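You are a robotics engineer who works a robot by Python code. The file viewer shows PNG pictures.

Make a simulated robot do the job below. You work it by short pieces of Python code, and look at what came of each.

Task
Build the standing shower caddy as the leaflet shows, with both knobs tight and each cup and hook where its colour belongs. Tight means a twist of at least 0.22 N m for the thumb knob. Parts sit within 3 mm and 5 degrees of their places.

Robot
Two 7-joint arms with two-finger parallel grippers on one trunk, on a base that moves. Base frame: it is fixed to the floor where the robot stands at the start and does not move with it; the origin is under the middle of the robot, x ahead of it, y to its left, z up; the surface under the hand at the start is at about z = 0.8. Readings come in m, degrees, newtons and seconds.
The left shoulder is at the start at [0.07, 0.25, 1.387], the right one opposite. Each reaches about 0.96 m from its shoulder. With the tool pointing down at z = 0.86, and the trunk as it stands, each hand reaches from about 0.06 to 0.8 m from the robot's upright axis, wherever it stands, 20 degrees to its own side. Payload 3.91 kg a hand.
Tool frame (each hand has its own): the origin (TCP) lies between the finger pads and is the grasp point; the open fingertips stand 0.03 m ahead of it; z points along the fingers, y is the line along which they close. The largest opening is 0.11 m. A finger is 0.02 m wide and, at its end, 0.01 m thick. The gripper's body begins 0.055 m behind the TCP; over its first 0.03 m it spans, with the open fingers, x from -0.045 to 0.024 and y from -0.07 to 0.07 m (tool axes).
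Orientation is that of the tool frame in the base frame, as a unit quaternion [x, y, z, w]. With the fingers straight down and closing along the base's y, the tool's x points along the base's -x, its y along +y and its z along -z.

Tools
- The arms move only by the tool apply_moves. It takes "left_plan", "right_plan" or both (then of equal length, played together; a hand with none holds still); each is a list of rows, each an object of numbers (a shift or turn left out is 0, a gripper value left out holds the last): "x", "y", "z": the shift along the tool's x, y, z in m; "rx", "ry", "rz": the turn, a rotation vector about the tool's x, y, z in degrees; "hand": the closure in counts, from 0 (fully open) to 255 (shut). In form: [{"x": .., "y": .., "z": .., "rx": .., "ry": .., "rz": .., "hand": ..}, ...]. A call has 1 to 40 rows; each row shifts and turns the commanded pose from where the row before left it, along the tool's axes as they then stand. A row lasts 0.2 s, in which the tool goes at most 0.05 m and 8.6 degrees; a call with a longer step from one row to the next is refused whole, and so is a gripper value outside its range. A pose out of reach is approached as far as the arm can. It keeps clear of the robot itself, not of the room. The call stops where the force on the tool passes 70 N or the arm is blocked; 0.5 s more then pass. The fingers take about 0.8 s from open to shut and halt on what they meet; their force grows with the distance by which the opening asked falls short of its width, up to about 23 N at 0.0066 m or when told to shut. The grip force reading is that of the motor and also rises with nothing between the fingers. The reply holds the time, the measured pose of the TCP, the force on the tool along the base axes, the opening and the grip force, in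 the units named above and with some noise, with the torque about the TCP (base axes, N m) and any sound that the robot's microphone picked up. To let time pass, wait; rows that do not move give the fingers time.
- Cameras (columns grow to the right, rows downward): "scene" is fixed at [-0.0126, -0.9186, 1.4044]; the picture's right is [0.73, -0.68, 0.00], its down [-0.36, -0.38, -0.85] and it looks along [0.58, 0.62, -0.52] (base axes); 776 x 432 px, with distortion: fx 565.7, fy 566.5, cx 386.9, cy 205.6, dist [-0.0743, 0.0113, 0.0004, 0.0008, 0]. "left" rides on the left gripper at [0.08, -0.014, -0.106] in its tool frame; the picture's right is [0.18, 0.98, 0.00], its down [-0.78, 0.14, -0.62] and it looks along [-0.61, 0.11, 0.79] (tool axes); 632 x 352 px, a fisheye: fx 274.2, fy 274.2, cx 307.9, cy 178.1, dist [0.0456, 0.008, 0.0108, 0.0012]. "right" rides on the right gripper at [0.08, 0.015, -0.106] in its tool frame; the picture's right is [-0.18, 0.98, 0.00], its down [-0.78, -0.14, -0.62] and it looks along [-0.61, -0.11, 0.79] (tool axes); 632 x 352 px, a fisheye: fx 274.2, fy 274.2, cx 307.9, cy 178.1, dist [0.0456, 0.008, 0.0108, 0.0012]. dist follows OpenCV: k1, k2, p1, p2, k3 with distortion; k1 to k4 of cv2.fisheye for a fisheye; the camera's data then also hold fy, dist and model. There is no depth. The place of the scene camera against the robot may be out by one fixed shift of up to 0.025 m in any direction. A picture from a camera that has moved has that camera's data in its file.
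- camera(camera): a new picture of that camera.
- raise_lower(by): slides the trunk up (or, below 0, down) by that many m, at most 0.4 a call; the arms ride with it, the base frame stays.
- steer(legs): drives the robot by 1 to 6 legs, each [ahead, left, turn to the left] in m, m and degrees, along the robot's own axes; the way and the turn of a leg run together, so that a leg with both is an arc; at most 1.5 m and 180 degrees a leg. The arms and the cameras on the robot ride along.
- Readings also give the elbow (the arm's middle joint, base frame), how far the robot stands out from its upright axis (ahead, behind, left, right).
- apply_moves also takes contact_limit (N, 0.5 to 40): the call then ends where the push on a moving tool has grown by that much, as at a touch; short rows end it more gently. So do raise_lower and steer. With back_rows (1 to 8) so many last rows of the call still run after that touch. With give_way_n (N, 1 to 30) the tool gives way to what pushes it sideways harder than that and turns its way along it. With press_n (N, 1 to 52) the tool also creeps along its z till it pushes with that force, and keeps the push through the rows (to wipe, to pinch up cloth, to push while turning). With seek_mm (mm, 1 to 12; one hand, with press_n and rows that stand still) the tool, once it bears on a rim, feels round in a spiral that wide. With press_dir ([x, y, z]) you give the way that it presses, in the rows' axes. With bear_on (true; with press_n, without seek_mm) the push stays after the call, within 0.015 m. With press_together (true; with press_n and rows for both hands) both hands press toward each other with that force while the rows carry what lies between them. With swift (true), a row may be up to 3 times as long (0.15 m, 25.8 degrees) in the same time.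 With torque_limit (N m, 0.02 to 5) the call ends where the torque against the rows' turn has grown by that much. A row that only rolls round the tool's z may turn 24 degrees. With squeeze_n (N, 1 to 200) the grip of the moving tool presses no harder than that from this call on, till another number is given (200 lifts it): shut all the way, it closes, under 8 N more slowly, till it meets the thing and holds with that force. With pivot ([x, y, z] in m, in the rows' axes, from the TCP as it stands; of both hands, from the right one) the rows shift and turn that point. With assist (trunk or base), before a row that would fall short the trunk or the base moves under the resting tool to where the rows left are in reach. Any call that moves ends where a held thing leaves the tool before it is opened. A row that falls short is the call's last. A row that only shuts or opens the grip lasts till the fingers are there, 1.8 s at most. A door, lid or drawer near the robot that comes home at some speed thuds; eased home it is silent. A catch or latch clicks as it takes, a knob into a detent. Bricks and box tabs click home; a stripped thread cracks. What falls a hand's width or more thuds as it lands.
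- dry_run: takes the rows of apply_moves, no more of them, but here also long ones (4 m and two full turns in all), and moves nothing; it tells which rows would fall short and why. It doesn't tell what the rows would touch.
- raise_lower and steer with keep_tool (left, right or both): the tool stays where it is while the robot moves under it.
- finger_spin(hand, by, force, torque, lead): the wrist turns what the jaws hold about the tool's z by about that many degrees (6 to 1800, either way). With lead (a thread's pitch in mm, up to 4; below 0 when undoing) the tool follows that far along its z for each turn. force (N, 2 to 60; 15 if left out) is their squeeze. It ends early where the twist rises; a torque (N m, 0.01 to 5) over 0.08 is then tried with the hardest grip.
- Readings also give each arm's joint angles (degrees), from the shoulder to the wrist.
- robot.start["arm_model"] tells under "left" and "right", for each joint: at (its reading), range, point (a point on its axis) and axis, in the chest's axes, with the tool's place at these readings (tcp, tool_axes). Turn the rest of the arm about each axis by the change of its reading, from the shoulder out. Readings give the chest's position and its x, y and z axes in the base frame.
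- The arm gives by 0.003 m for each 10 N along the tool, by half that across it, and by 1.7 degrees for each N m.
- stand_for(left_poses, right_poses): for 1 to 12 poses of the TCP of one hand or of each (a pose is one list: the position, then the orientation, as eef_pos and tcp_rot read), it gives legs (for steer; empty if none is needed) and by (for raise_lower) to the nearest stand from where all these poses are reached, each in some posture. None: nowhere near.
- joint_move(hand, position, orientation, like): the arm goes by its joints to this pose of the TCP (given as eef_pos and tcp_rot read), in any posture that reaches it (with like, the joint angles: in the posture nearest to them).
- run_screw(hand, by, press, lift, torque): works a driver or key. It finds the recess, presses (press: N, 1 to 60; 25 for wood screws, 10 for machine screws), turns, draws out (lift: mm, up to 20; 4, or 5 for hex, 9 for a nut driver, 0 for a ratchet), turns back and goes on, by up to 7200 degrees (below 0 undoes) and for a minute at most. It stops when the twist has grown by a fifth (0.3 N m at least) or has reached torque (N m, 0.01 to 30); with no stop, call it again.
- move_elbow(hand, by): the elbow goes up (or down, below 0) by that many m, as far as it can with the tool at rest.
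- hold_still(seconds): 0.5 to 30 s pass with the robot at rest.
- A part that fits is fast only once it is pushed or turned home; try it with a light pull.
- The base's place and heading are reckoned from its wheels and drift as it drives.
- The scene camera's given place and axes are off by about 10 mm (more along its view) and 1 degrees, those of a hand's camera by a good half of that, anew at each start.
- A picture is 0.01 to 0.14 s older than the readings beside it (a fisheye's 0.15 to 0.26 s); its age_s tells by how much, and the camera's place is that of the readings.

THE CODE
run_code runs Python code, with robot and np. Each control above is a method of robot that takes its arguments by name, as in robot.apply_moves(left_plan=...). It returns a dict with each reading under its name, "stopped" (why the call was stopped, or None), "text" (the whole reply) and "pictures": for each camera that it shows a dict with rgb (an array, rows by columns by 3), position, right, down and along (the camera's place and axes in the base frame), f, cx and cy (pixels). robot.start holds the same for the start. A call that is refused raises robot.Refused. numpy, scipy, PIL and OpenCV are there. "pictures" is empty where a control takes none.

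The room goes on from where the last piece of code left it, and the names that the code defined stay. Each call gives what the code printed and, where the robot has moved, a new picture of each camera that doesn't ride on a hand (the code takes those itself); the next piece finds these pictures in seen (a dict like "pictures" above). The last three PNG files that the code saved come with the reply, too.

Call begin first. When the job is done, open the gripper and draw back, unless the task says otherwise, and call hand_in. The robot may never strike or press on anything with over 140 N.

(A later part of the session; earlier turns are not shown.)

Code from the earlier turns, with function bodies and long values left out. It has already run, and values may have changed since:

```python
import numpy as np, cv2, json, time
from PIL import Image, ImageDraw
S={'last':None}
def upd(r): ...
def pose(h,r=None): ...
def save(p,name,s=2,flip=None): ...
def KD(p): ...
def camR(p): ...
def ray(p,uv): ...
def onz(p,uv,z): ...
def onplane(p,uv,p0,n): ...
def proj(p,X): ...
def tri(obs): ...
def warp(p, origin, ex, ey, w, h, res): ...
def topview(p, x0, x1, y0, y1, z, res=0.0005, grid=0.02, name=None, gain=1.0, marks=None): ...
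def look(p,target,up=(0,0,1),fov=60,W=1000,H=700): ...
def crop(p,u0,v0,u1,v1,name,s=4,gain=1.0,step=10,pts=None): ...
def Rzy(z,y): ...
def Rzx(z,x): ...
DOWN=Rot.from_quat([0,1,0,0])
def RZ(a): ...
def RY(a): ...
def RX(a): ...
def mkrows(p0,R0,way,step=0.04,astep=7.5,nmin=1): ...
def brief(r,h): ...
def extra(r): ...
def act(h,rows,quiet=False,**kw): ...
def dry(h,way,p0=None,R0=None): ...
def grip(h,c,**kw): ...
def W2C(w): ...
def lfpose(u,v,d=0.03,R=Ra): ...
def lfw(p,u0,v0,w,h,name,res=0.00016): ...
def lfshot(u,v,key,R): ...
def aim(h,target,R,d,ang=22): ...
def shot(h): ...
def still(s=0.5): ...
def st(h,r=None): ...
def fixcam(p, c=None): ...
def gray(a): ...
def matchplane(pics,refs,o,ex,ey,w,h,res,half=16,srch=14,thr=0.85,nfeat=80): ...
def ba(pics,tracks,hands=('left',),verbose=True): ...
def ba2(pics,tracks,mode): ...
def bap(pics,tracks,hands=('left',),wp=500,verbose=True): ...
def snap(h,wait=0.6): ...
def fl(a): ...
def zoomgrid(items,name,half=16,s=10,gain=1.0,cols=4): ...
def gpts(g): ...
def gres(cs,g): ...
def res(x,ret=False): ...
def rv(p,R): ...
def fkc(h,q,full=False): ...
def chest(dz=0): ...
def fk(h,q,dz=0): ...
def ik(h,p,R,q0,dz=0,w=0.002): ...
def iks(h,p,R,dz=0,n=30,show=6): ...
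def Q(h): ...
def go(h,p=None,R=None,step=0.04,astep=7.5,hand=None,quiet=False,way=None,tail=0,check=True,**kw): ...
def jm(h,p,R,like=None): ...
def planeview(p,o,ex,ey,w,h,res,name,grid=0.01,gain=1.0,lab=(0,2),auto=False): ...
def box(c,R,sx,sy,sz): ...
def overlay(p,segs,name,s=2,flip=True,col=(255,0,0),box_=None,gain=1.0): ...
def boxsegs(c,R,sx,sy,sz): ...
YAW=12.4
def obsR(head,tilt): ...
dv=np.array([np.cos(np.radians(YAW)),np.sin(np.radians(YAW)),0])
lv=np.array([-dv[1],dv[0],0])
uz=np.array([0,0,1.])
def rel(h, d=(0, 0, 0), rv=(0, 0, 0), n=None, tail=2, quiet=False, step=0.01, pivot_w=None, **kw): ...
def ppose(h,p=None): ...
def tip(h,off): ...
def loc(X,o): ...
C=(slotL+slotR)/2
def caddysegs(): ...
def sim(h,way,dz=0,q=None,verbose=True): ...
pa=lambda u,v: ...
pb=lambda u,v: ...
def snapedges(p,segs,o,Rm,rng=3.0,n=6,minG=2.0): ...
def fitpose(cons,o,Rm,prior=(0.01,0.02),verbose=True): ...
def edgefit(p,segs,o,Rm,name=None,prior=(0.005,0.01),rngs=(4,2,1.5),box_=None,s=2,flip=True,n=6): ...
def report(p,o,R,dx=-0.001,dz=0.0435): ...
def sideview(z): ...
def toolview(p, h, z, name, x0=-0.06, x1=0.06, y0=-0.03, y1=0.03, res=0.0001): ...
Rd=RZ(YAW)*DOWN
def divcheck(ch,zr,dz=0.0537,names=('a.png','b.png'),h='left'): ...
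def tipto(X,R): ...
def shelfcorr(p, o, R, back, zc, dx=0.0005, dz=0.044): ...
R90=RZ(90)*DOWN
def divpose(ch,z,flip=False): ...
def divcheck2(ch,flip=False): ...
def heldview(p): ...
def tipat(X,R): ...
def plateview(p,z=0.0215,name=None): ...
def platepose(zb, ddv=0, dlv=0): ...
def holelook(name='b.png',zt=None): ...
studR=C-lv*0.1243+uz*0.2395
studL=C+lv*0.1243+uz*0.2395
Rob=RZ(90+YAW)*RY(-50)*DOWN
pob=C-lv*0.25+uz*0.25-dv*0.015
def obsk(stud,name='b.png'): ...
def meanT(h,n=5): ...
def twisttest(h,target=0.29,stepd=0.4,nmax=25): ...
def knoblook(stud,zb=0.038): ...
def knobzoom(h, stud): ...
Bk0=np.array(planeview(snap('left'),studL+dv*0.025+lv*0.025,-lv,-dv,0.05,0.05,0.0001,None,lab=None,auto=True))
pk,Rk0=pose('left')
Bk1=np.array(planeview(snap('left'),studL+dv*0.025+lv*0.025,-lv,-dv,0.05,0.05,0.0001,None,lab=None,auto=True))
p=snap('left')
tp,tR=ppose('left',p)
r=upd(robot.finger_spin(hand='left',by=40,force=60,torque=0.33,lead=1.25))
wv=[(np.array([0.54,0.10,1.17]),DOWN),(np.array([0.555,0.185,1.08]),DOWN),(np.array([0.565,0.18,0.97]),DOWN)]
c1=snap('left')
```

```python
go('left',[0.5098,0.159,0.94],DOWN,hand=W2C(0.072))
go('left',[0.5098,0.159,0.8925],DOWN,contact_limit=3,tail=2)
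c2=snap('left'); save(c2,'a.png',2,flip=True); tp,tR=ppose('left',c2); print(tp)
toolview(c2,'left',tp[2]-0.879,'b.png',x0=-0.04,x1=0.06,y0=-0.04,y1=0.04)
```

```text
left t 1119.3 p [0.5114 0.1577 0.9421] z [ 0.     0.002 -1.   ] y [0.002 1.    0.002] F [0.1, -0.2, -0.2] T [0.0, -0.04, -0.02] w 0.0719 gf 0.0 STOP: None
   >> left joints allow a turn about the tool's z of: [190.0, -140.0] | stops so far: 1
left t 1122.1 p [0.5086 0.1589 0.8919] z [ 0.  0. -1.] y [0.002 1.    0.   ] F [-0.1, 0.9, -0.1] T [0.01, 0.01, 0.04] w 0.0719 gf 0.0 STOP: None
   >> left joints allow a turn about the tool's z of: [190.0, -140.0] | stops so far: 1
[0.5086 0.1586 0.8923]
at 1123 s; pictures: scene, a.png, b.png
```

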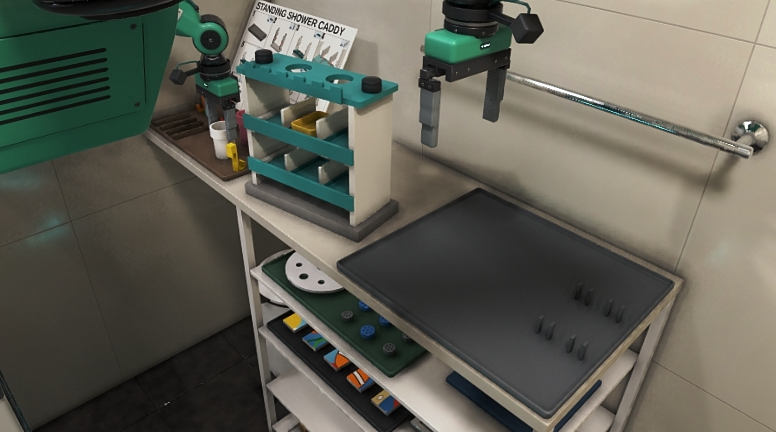

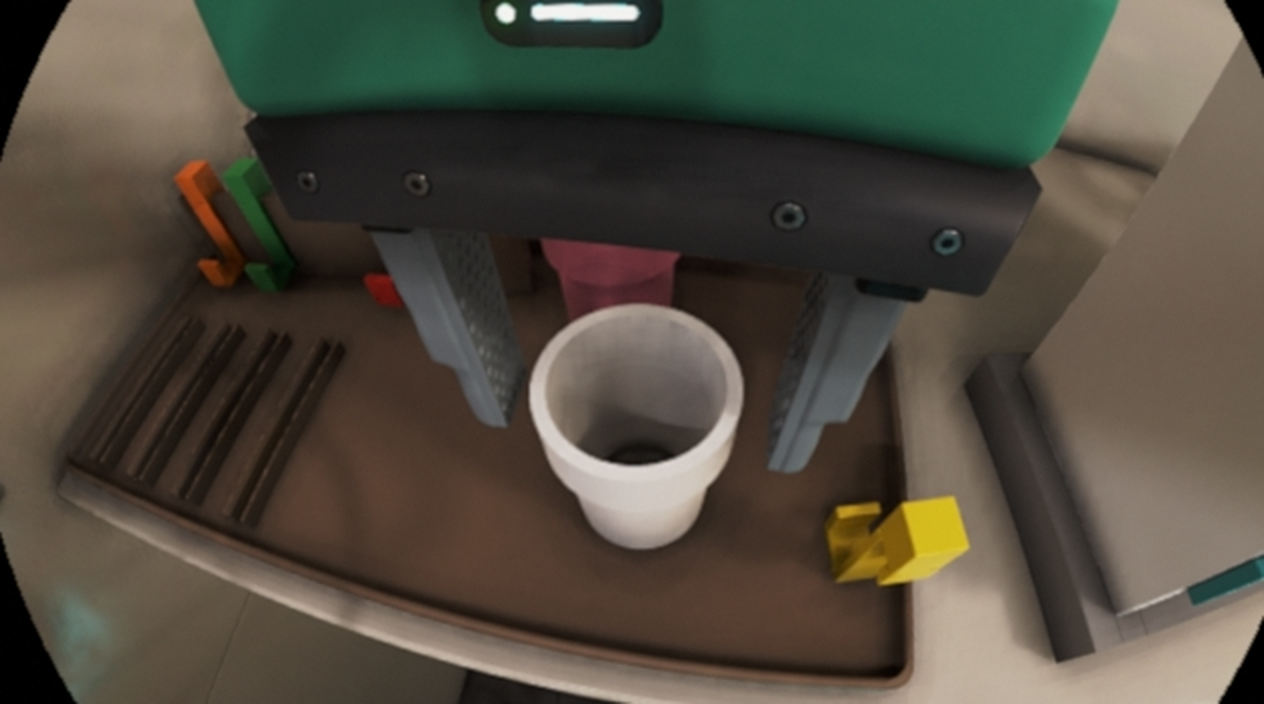

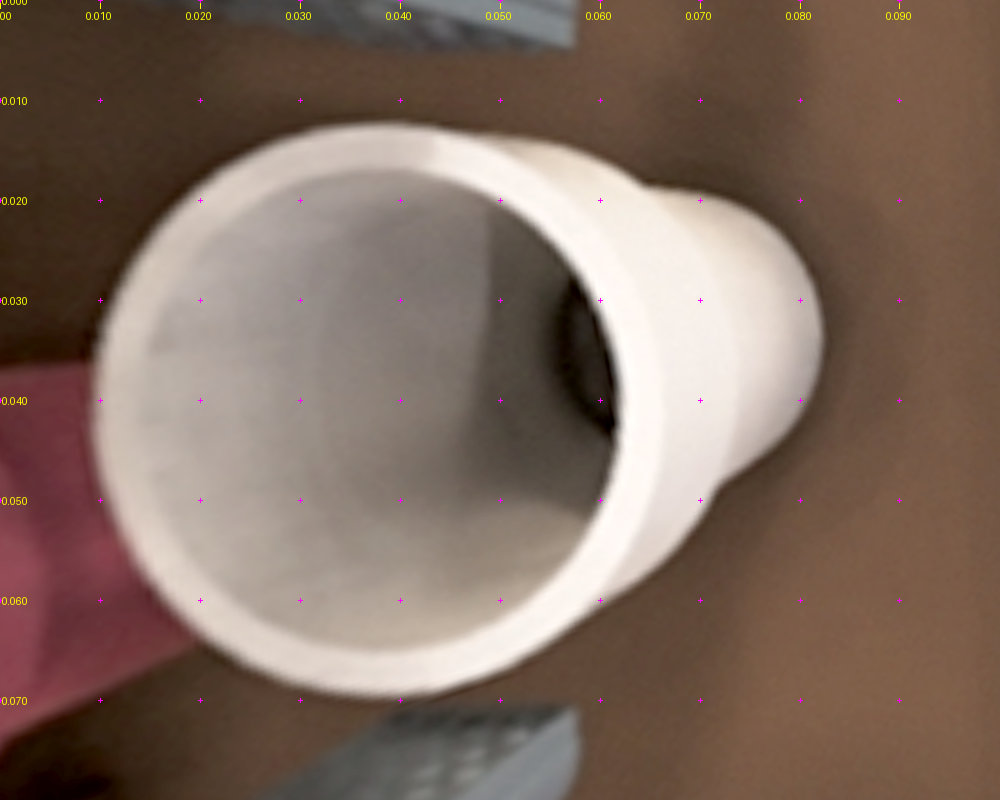

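```python
rel('left',[0.001,0.0008,0.002],quiet=True)
grip('left',255)
c3=snap('left'); tp3,tR3=ppose('left',c3); print(tp3)
rel('left',uz*0.09,step=0.02)
holeR=C-lv*0.048+dv*0.0115+uz*0.2395; holeL=C+lv*0.048+dv*0.0115+uz*0.2395
wv=[(np.array([0.52,0.16,1.22]),DOWN),(holeR+uz*0.155,Rd)]
sim('left',wv)
go('left',way=wv,step=0.03); st('left')
c4=snap('left'); save(c4,'a.png',2,flip=True); tp,tR=ppose('left',c4); print(loc(tp,holeR))
Image.fromarray(np.vstack([np.array(toolview(p,'left',0.014,None,x0=-0.04,x1=0.06,y0=-0.04,y1=0.04,res=0.00015)) for p in (c3,c4)])).save('b.png')
planeview(c4,C+uz*0.2395+dv*0.07+lv*0.11,-lv,-dv,0.22,0.14,0.00016,'c.png',lab=None,auto=True)
```

```text
left t 1124.8 p [0.5105 0.1594 0.894 ] z [ 0.006  0.002 -1.   ] y [0.002 1.    0.002] F [1.0, -0.4, 1.1] T [-0.1, -0.03, 0.0] w 0.0544 gf 22.9 STOP: None
   >> left joints allow a turn about the tool's z of: [190.0, -140.0] | stops so far: 1
[0.5102 0.1608 0.8932]
left t 1127.0 p [0.5091 0.1627 0.9841] z [ 0.004 -0.    -1.   ] y [0.002 1.    0.   ] F [0.1, -1.2, 0.6] T [0.02, 0.0, -0.01] w 0.0544 gf 22.5 STOP: None
   >> left joints allow a turn about the tool's z of: [190.0, -140.0] | stops so far: 1
  q [ 89.  81. -85. 104.  91. -93.  24.] err 0.0 elbow [0.174 0.29  1.388]
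  q [ 89.  41. -86. 106.  91. -93.  78.] err 0.0 elbow [0.403 0.147 1.386]
  max elbow y 0.29
left t 1131.6 p [ 0.5773 -0.1826  1.2196] z [ 0.004 -0.002 -1.   ] y [-0.211  0.978 -0.002] F [0.5, 1.1, -0.9] T [0.01, 0.01, 0.01] w 0.0538 gf 21.5 STOP: None
   >> left joints allow a turn about the tool's z of: [250.0, -90.0] | stops so far: 1
  elbow [0.4023, 0.1487, 1.3945] out [0.607, 0.29, 0.572, 0.567] q [89.4, 41.7, -86.8, 107.8, 90.2, -92.5, 78.4]
[ -1.2765  -2.48   155.4516]
at 1132 s; pictures: scene, a.png, b.png, c.png
```

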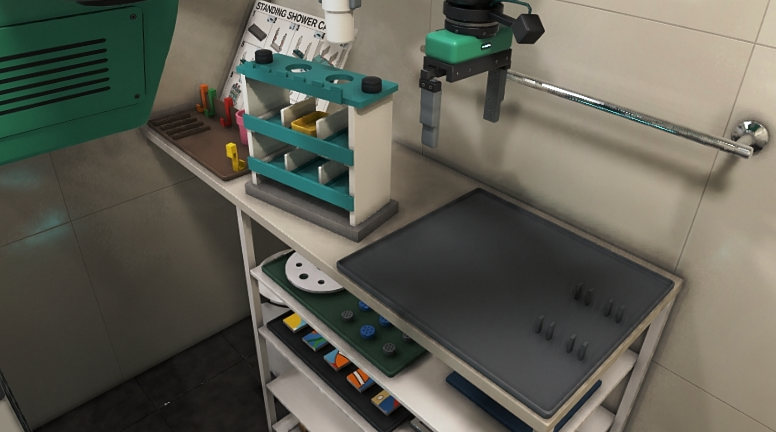

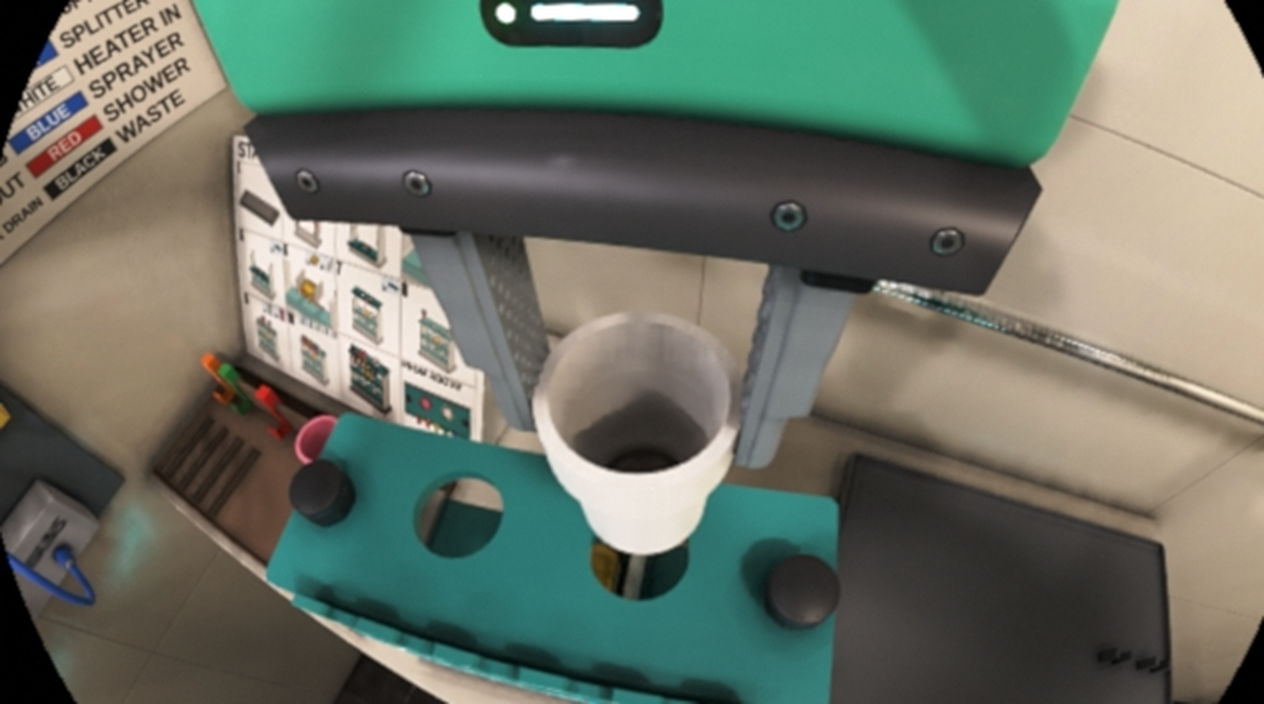

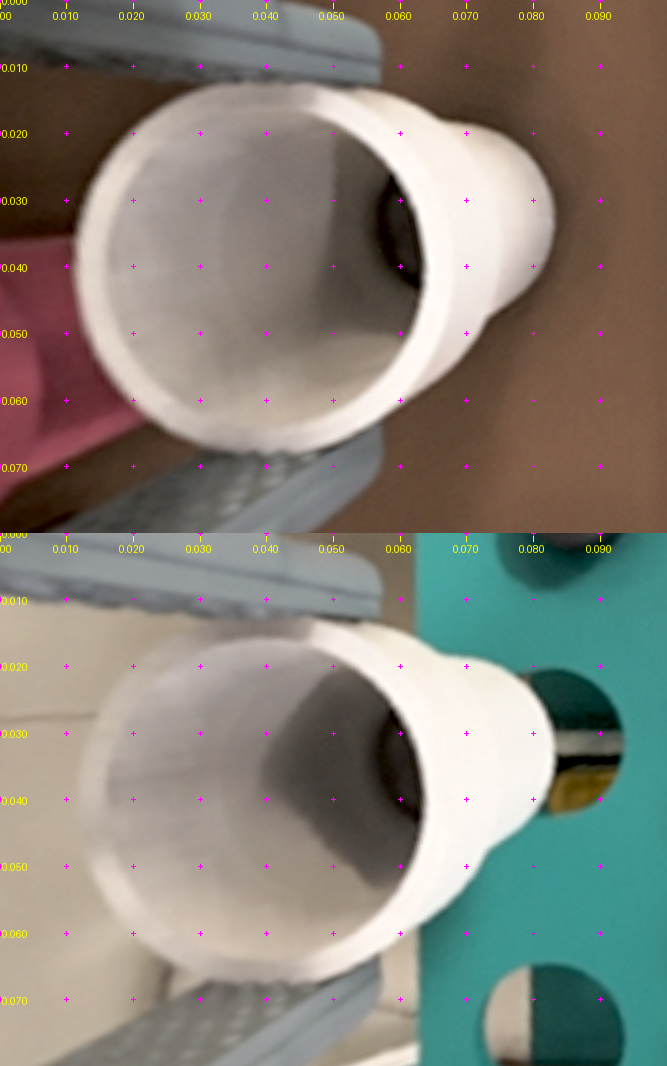

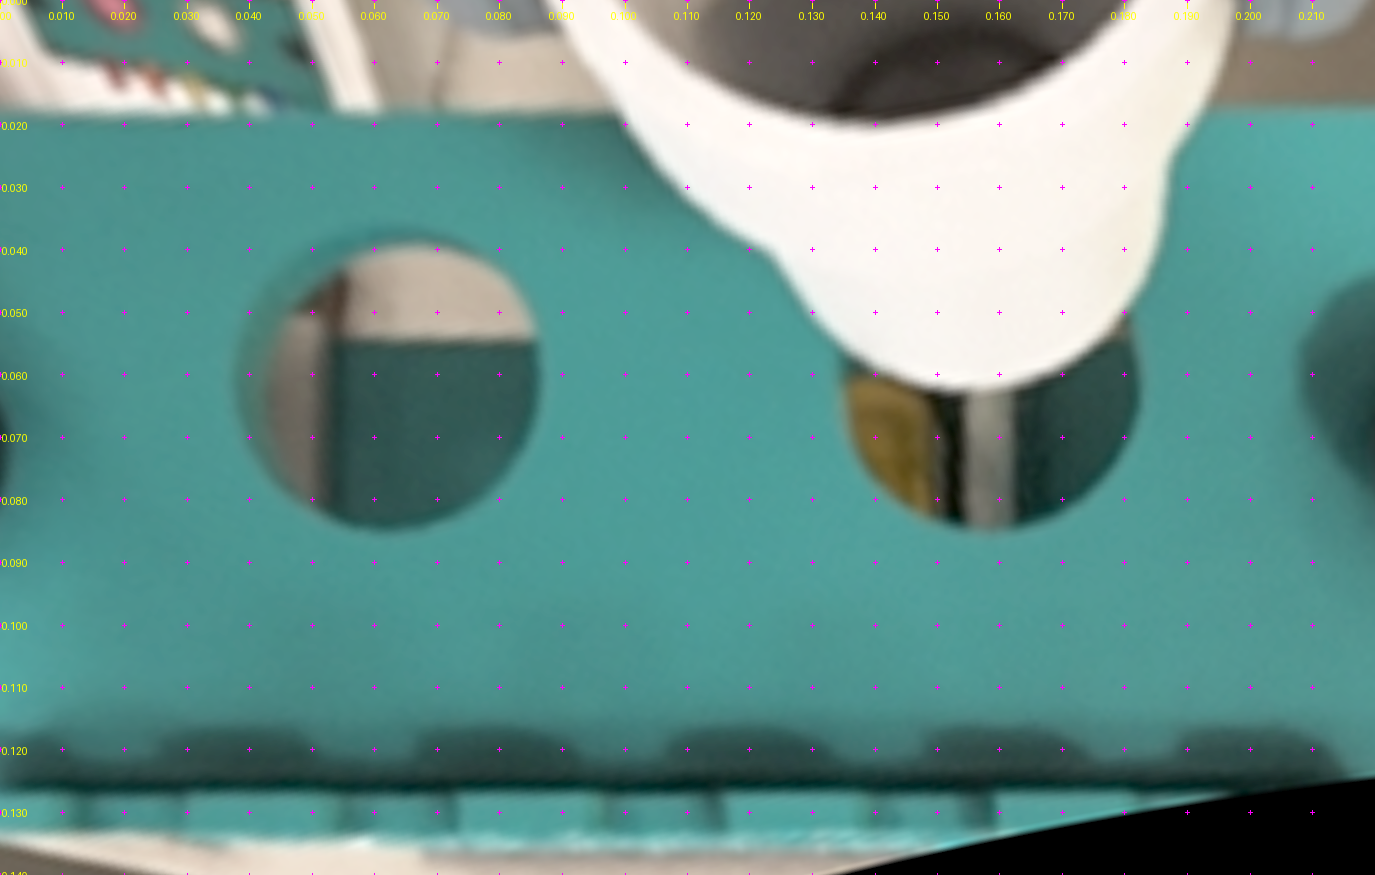

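```python
rel('left',-dv*0.0013+lv*0.002-uz*0.058,contact_limit=3,step=0.01)
def cupcheck(hole):
    p=snap('left'); save(p,'a.png',2,flip=True); tp,tR=ppose('left',p); print('bottom',loc(tp+tR.apply([-0.0003,0,0.0884]),hole),np.degrees((tR*Rd.inv()).as_rotvec()).round(2))
    planeview(p,hole+dv*0.04+lv*0.04,-lv,-dv,0.08,0.08,0.0001,'b.png',lab=None,auto=True)
cupcheck(holeR)
```

```text
left t 1135.2 p [ 0.5748 -0.1796  1.1602] z [ 0.004 -0.002 -1.   ] y [-0.211  0.978 -0.002] F [0.4, 0.2, -0.1] T [0.01, 0.01, -0.01] w 0.0538 gf 21.5 STOP: None
   >> left joints allow a turn about the tool's z of: [250.0, -90.0] | stops so far: 1
bottom [ 0.8213 -0.8971  9.2753] [-0.26 -0.14 -0.18]
at 1136 s; pictures: scene, a.png, b.png
```

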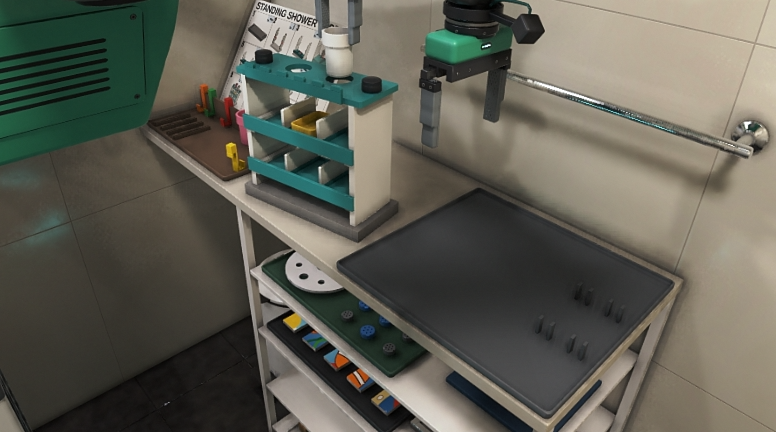

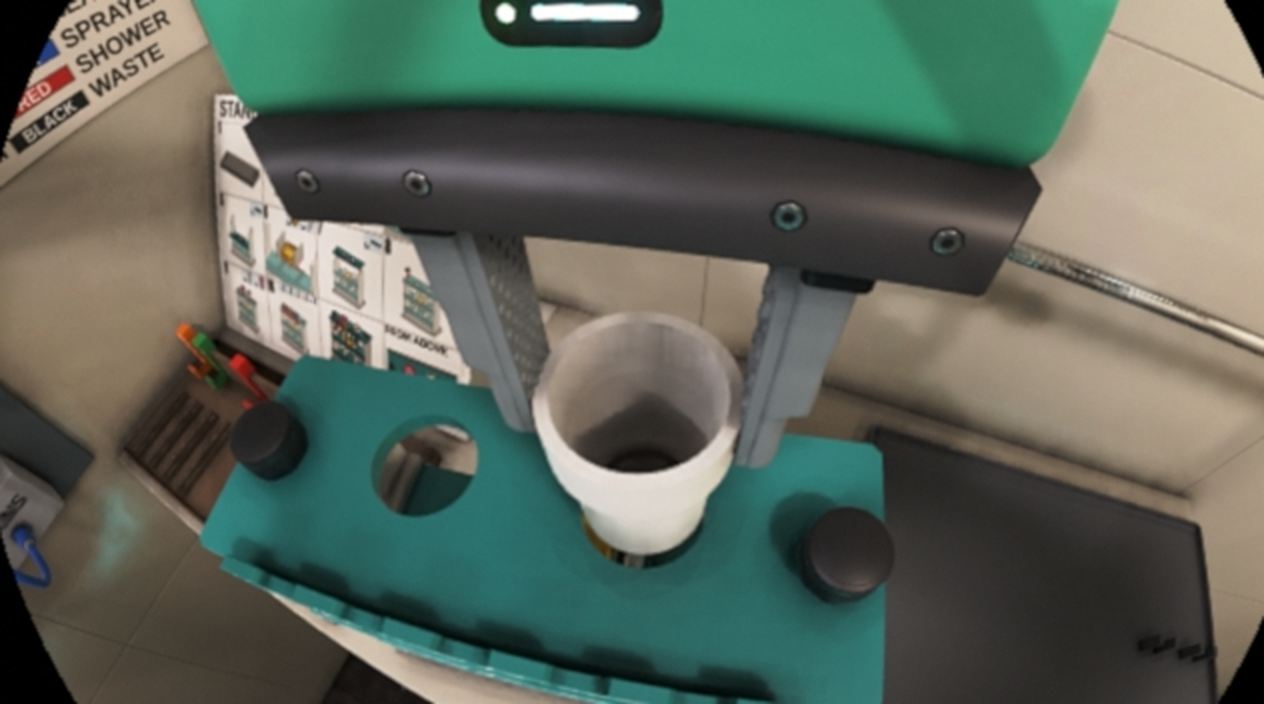

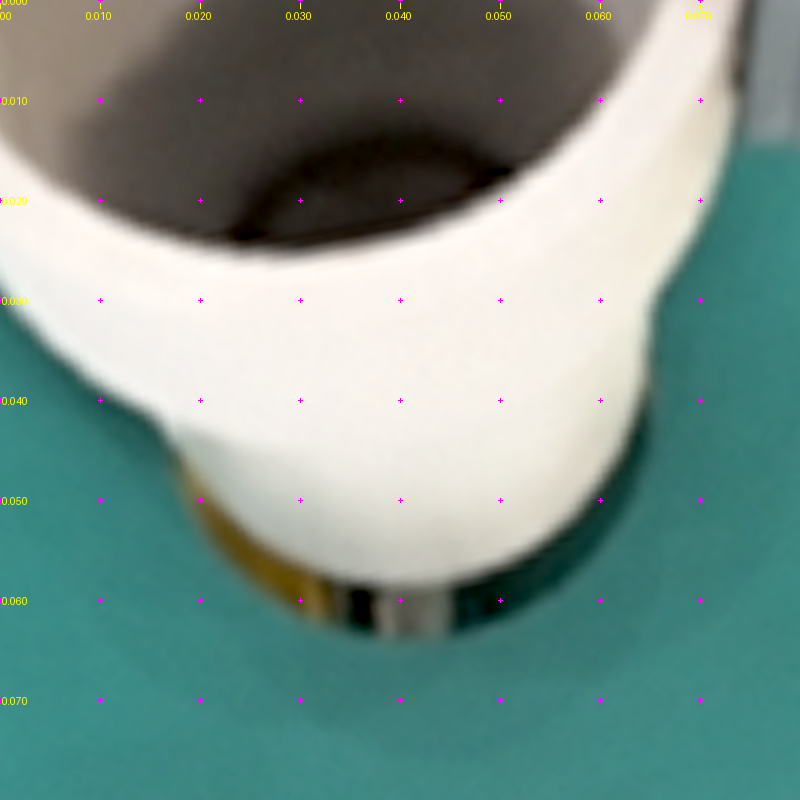

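```python
rel('left',-dv*0.0005-uz*0.069,contact_limit=3,step=0.004)
cupcheck(holeR); print(S['last']['left_mean force'])
```

```text
left t 1140.0 p [ 0.5754 -0.18    1.0983] z [ 0.004 -0.002 -1.   ] y [-0.211  0.978 -0.002] F [1.8, -0.1, -0.2] T [0.06, -0.05, -0.01] w 0.0536 gf 21.5 STOP: stopped in row 19 (left hand): the force on the tool changed by as much as was asked; the commanded pose now lies on the row's line, as far along as the tool got
   >> left joints allow a turn about the tool's z of: [250.0, -90.0] | stops so far: 1 | stopped in row 19 (left hand): the force on the tool changed by as much as was asked; the commanded pose now lies on the row's line, as far along as the tool got
bottom [ -0.4374  -0.7282 -54.8784] [-0.21 -0.23 -0.24]
[0.9, 0.04, 0.19]
at 1141 s; pictures: scene, a.png, b.png
```

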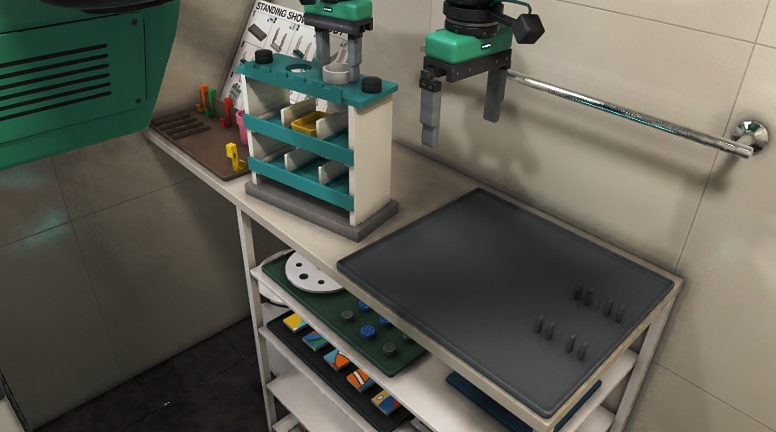

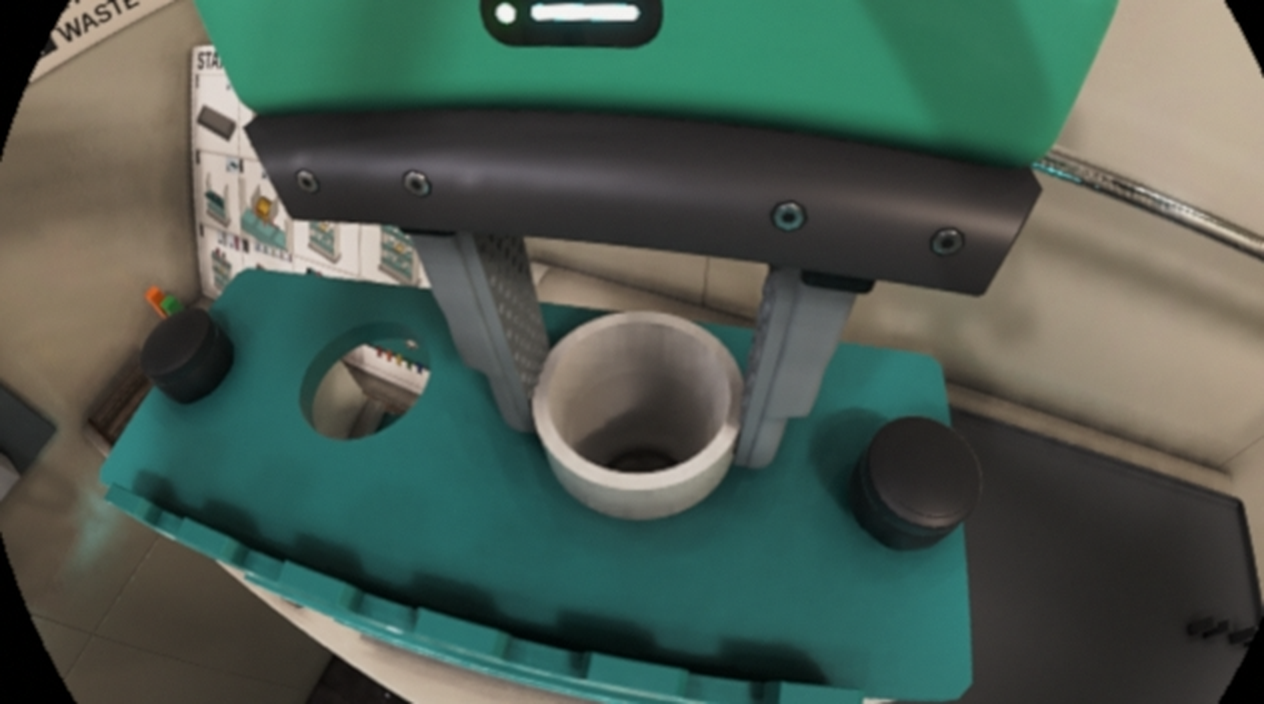

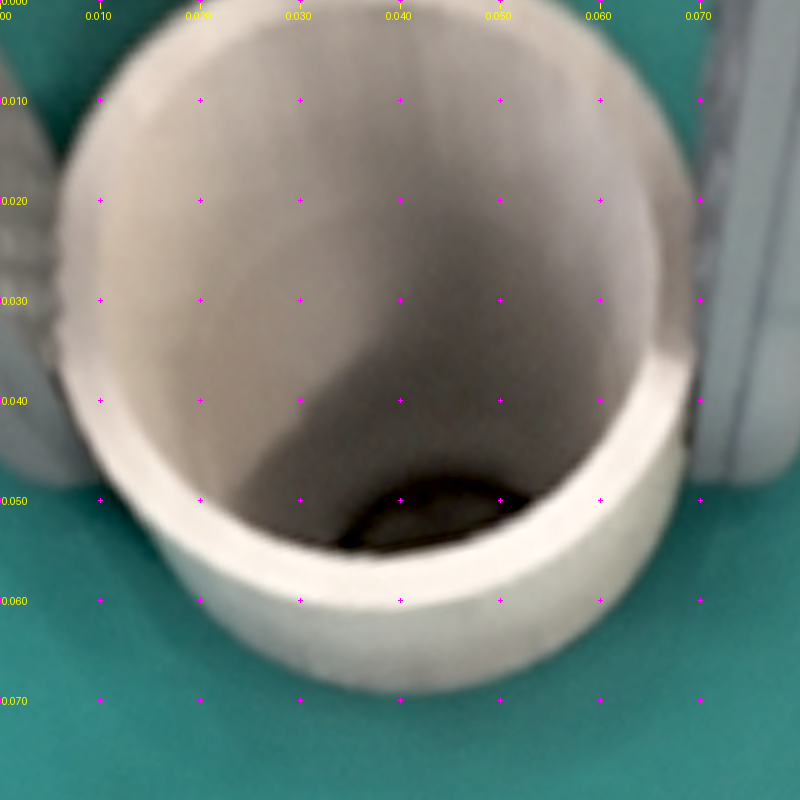

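```python
def presshome(h,fmax=6,n=5):
    for i in range(n):
        r=rel(h,-uz*0.001,tail=4,quiet=True); F=np.array(r[h+'_mean force']); tp,tR=ppose(h)
        print(i,loc(tp,C).round(1),(F@np.c_[dv,lv,uz]).round(1),[l for l in r['text'].split('\n') if not l.startswith(('t:','left','right','trunk','robot x','stands','chest','stops so'))])
        if F[2]>fmax: break
    rel(h,uz*max(0,F[2])*0.0003,quiet=True)
presshome('left')
grip('left',W2C(0.070))
rel('left',uz*0.07,step=0.02)
go('left',way=[(np.array([0.56,0.16,1.18]),DOWN),(np.array([0.57,0.184,1.03]),DOWN),(np.array([0.5905,0.1843,0.94]),DOWN)]); st('left')
go('left',[0.5905,0.1843,0.8945],DOWN,contact_limit=3,tail=2)
c2=snap('left'); save(c2,'a.png',2,flip=True); tp,tR=ppose('left',c2); print(tp)
toolview(c2,'left',tp[2]-0.8795,'b.png',x0=-0.04,x1=0.06,y0=-0.04,y1=0.04)
```

```text
0 [ 10.4 -48.4 272.9] [ 0.7 -0.3  2.1] []
1 [ 11.2 -47.6 273.4] [ 0.8 -0.4  4.9] []
2 [ 11.2 -47.7 273.4] [0.6 0.4 6.9] []
left t 1145.5 p [ 0.5746 -0.181   1.0971] z [ 0.002 -0.004 -1.   ] y [-0.211  0.978 -0.004] F [-0.4, -0.2, -0.7] T [0.01, 0.01, 0.01] w 0.0695 gf 0.1 STOP: None
   >> left joints allow a turn about the tool's z of: [250.0, -90.0] | stops so far: 1
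left t 1147.0 p [ 0.5738 -0.18    1.1664] z [ 0.002 -0.004 -1.   ] y [-0.211  0.978 -0.004] F [-0.7, -0.2, 0.7] T [0.02, 0.02, 0.01] w 0.0695 gf 0.0 STOP: None
   >> left joints allow a turn about the tool's z of: [250.0, -90.0] | stops so far: 1
left t 1150.6 p [0.5898 0.1827 0.94  ] z [-0.     0.004 -1.   ] y [-0.002  1.     0.004] F [-0.4, 0.4, -0.7] T [-0.04, -0.01, 0.02] w 0.0695 gf 0.1 STOP: None
   >> left joints allow a turn about the tool's z of: [180.0, -150.0] | stops so far: 1
  elbow [0.2653, 0.246, 1.3061] out [0.621, 0.29, 0.67, 0.567] q [64.4, 64.0, -93.2, 77.4, 83.9, -61.9, 15.5]
left t 1152.9 p [0.5909 0.1861 0.8937] z [ 0.002  0.004 -1.   ] y [-0.002  1.     0.004] F [0.2, 0.3, 1.0] T [0.02, 0.02, 0.01] w 0.0695 gf 0.0 STOP: None
   >> left joints allow a turn about the tool's z of: [180.0, -160.0] | stops so far: 1
[0.5914 0.1868 0.8941]
at 1154 s; pictures: scene, a.png, b.png
```

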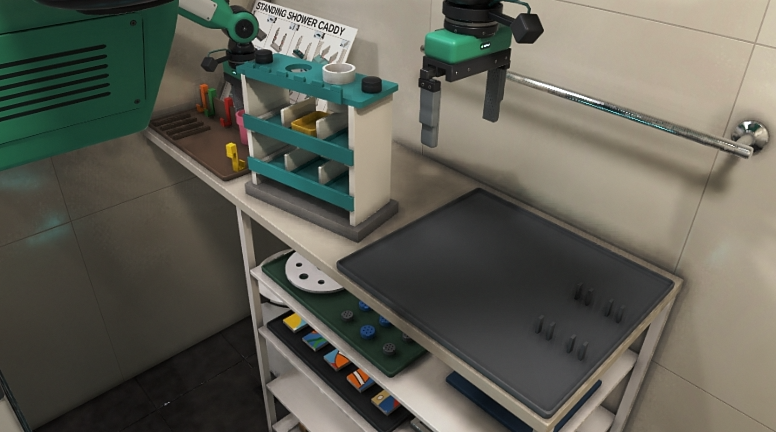

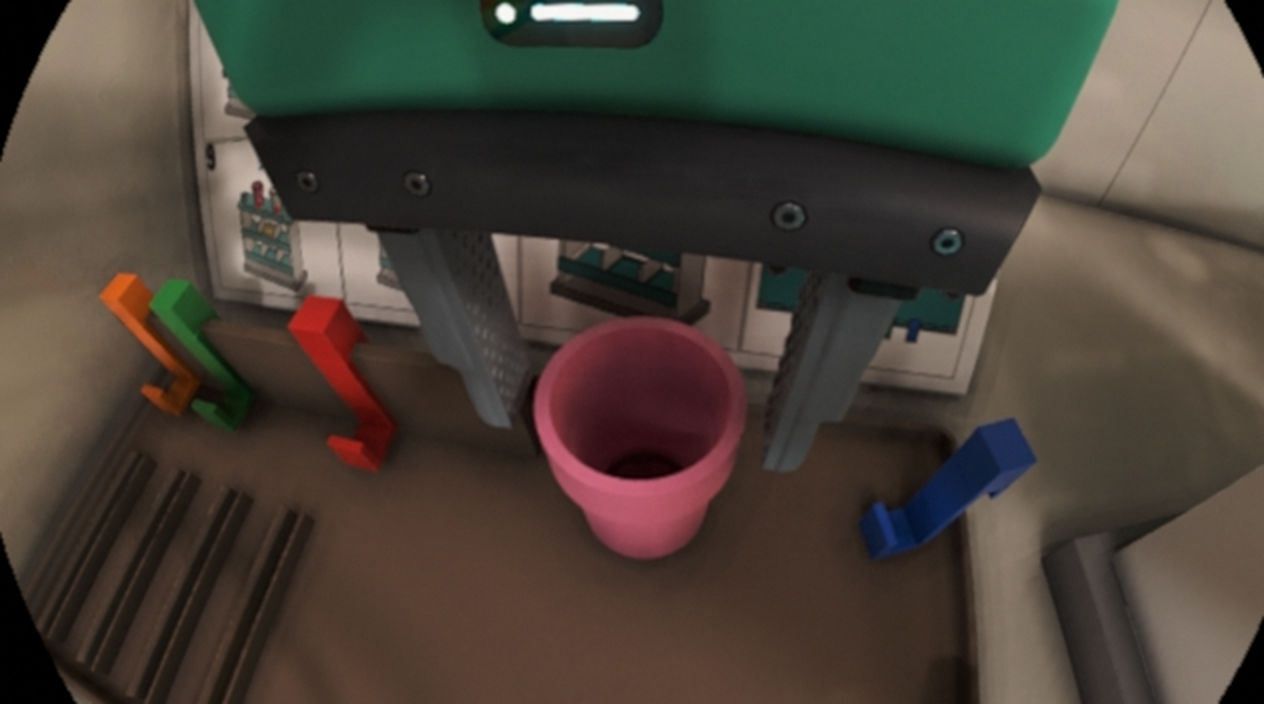

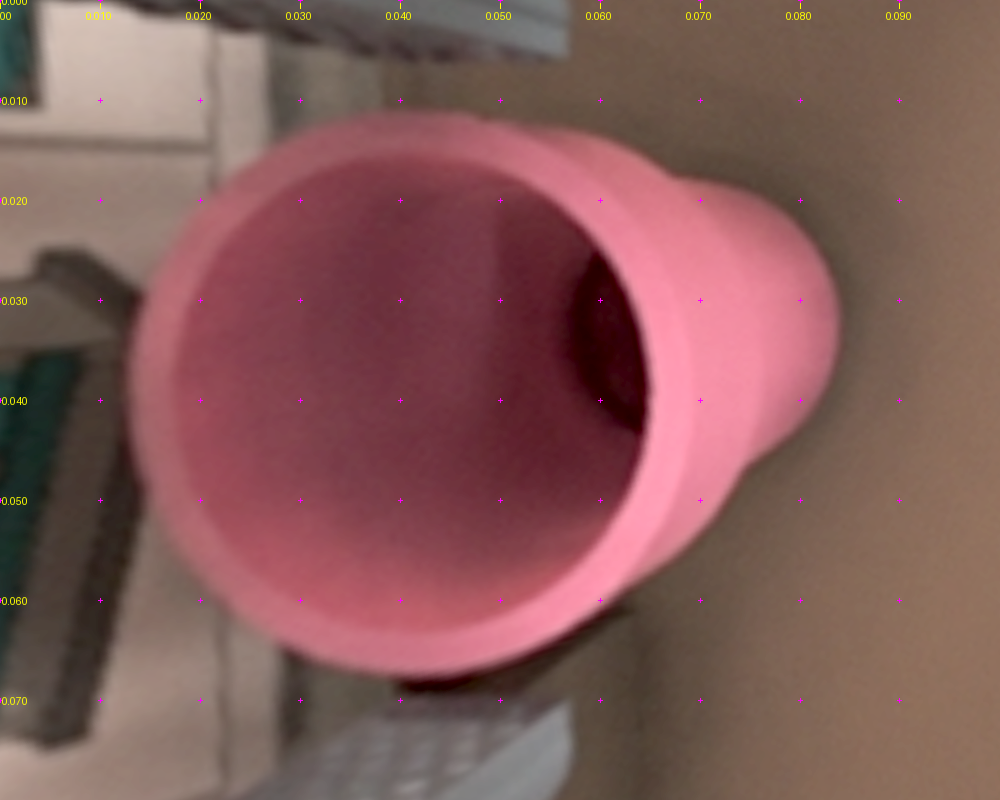

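```python
rel('left',tR.apply([0.0012,-0.0005,0]),quiet=True)
grip('left',255)
c3=snap('left'); tp3,tR3=ppose('left',c3); print(tp3)
rel('left',uz*0.09,step=0.02)
go('left',way=[(np.array([0.56,0.17,1.22]),DOWN),(holeL+uz*0.155,Rd)],step=0.03); st('left')
go('left',holeL+uz*0.099,Rd,contact_limit=3,tail=2)
cupcheck(holeL); c4=snap('left',0)
Image.fromarray(np.vstack([np.array(toolview(p,'left',0.014,None,x0=-0.04,x1=0.06,y0=-0.04,y1=0.04,res=0.00015)) for p in (c3,c4)])).save('c.png')
```

```text
left t 1155.2 p [0.5906 0.1866 0.8944] z [ 0.006 -0.002 -1.   ] y [-0.002  1.    -0.002] F [0.2, 0.1, 1.8] T [0.14, 0.02, 0.0] w 0.0548 gf 23.2 STOP: None
   >> left joints allow a turn about the tool's z of: [180.0, -160.0] | stops so far: 1
[0.5905 0.1875 0.8945]
left t 1157.4 p [0.5922 0.1873 0.9842] z [ 0.006 -0.006 -1.   ] y [-0.004  1.    -0.006] F [1.4, 0.5, 0.5] T [0.0, -0.02, -0.02] w 0.0548 gf 22.6 STOP: None
   >> left joints allow a turn about the tool's z of: [180.0, -150.0] | stops so far: 1
left t 1161.4 p [ 0.5543 -0.0884  1.2195] z [-0.003  0.008 -1.   ] y [-0.207  0.978  0.008] F [0.1, 0.4, -1.0] T [0.01, 0.03, -0.01] w 0.0545 gf 22.0 STOP: None
   >> left joints allow a turn about the tool's z of: [240.0, -100.0] | stops so far: 1
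  elbow [0.3363, 0.2124, 1.39] out [0.588, 0.29, 0.641, 0.567] q [86.8, 54.8, -84.4, 112.9, 89.2, -93.9, 69.9]
left t 1164.2 p [ 0.5556 -0.0868  1.1634] z [ 0.002 -0.002 -1.   ] y [-0.215  0.977 -0.002] F [-0.4, -0.6, 0.0] T [0.02, -0.02, -0.01] w 0.0545 gf 21.6 STOP: None
   >> left joints allow a turn about the tool's z of: [240.0, -100.0] | stops so far: 1
bottom [ 0.3915 -0.2928 10.9738] [ 0.07 -0.08 -0.08]
at 1165 s; pictures: scene, a.png, b.png, c.png
```

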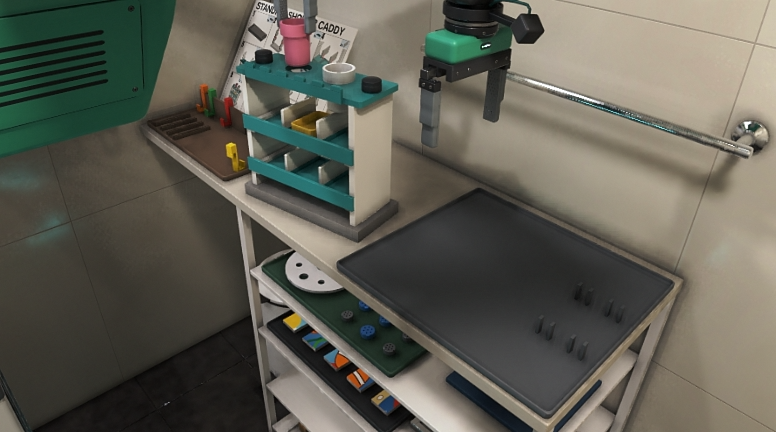

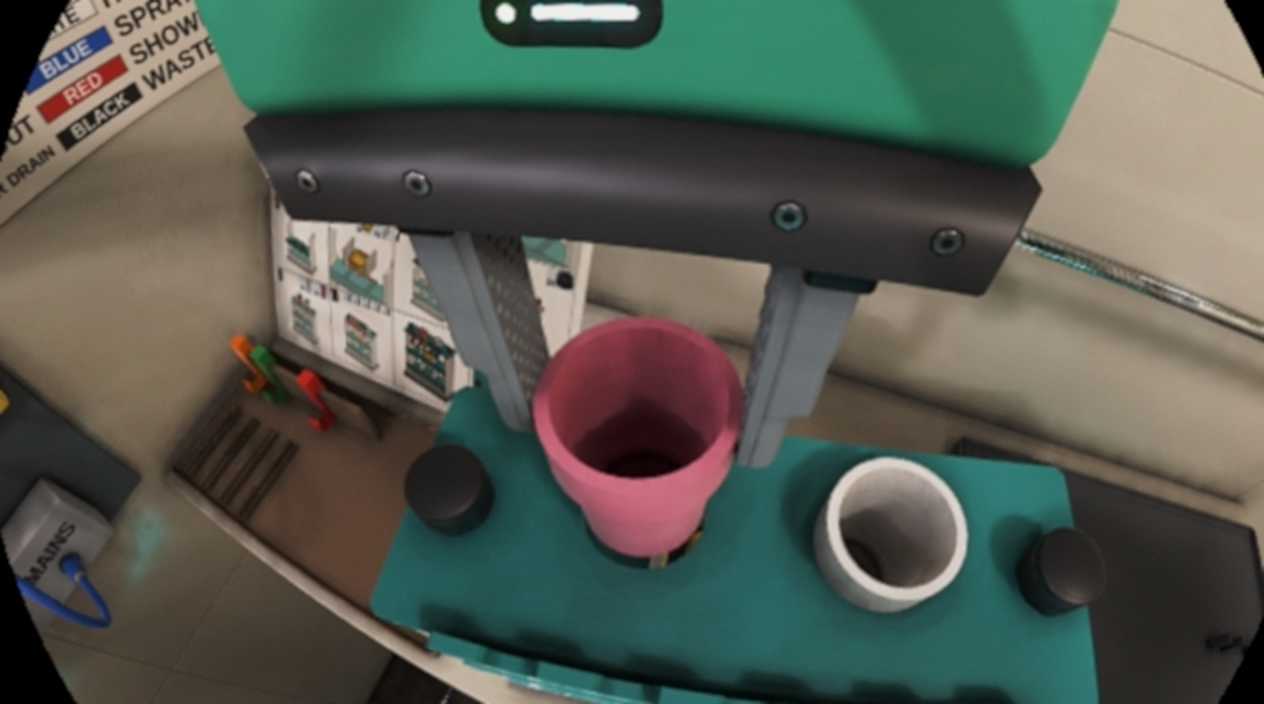

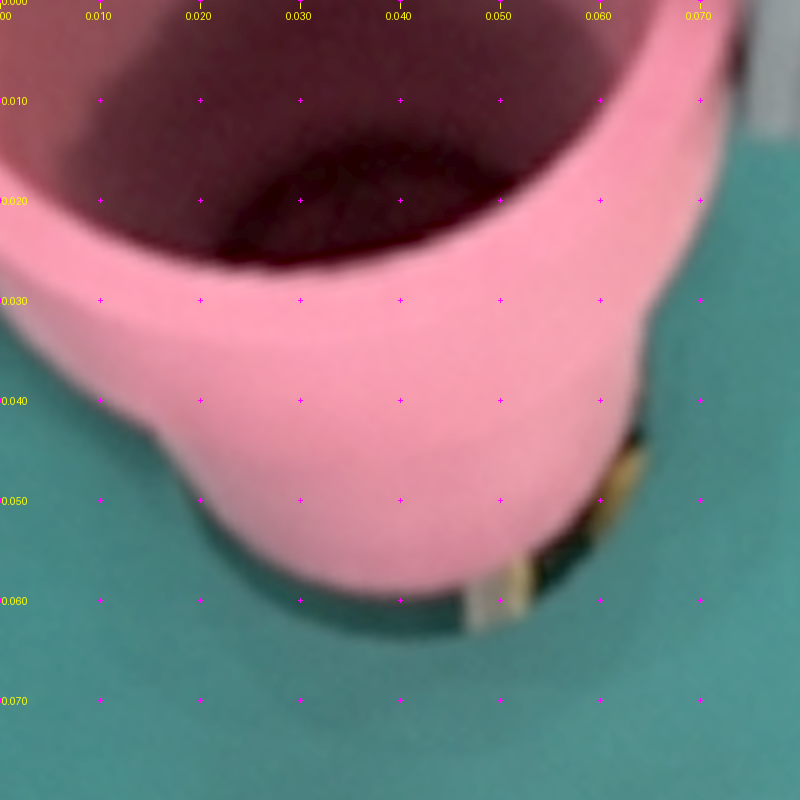

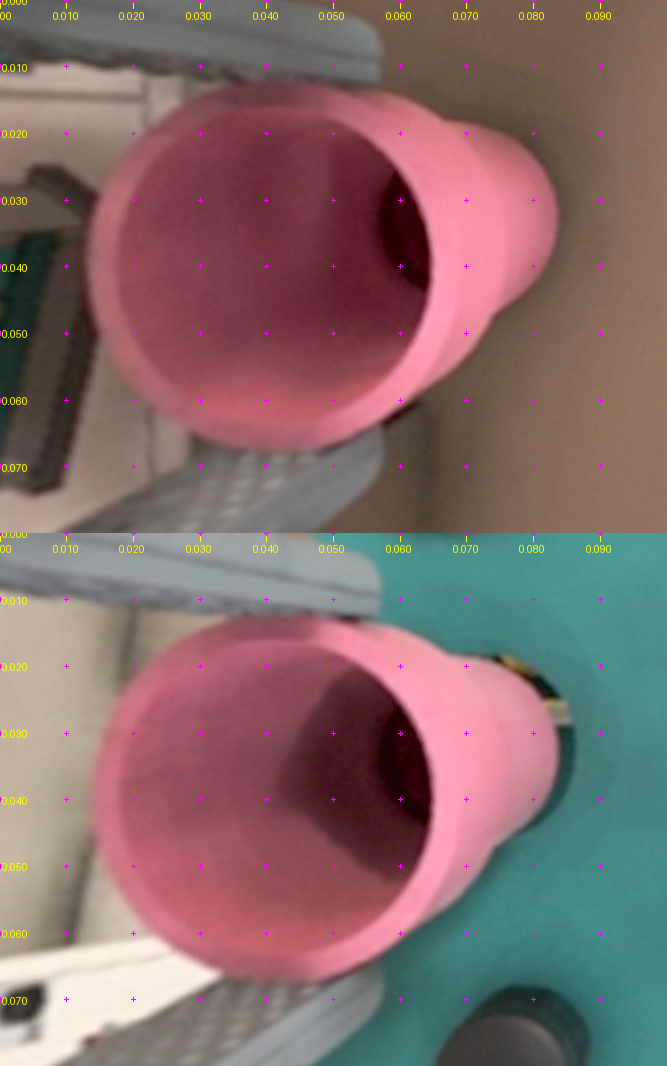

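```python
rel('left',-lv*0.0007-uz*0.070,contact_limit=3,step=0.004)
cupcheck(holeL); tp,tR=ppose('left'); zc=loc(tp,holeL)[2]
if zc<38:
    presshome('left'); grip('left',W2C(0.070)); rel('left',uz*0.07,step=0.02)
    go('left',C+uz*0.335-dv*0.06,Rd,hand=0)
    p=snap('left'); save(p,'a.png',2,flip=True); r0=p
    planeview(p,C+uz*0.2395-dv*0.061+lv*0.125+uz*0.03,-lv,-uz,0.25,0.06,0.00017,'b.png',lab=None,auto=True)
    planeview(p,C+uz*0.2575-dv*0.03+lv*0.125,-lv,-dv,0.25,0.06,0.00017,'c.png',lab=None,auto=True); print(loc(p['position'],C))
```

```text
left t 1168.5 p [ 0.5539 -0.0863  1.1092] z [ 0.002 -0.004 -1.   ] y [-0.215  0.977 -0.004] F [1.3, 1.0, 0.3] T [0.01, -0.07, 0.01] w 0.0545 gf 21.7 STOP: stopped in row 16 (left hand): the force on the tool changed by as much as was asked; the commanded pose now lies on the row's line, as far along as the tool got
   >> left joints allow a turn about the tool's z of: [240.0, -100.0] | stops so far: 1 | stopped in row 16 (left hand): the force on the tool changed by as much as was asked; the commanded pose now lies on the row's line, as far along as the tool got
bottom [  0.1486   0.881  -43.6271] [-0.11 -0.08  0.07]
at 1169 s; pictures: scene, a.png, b.png
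```

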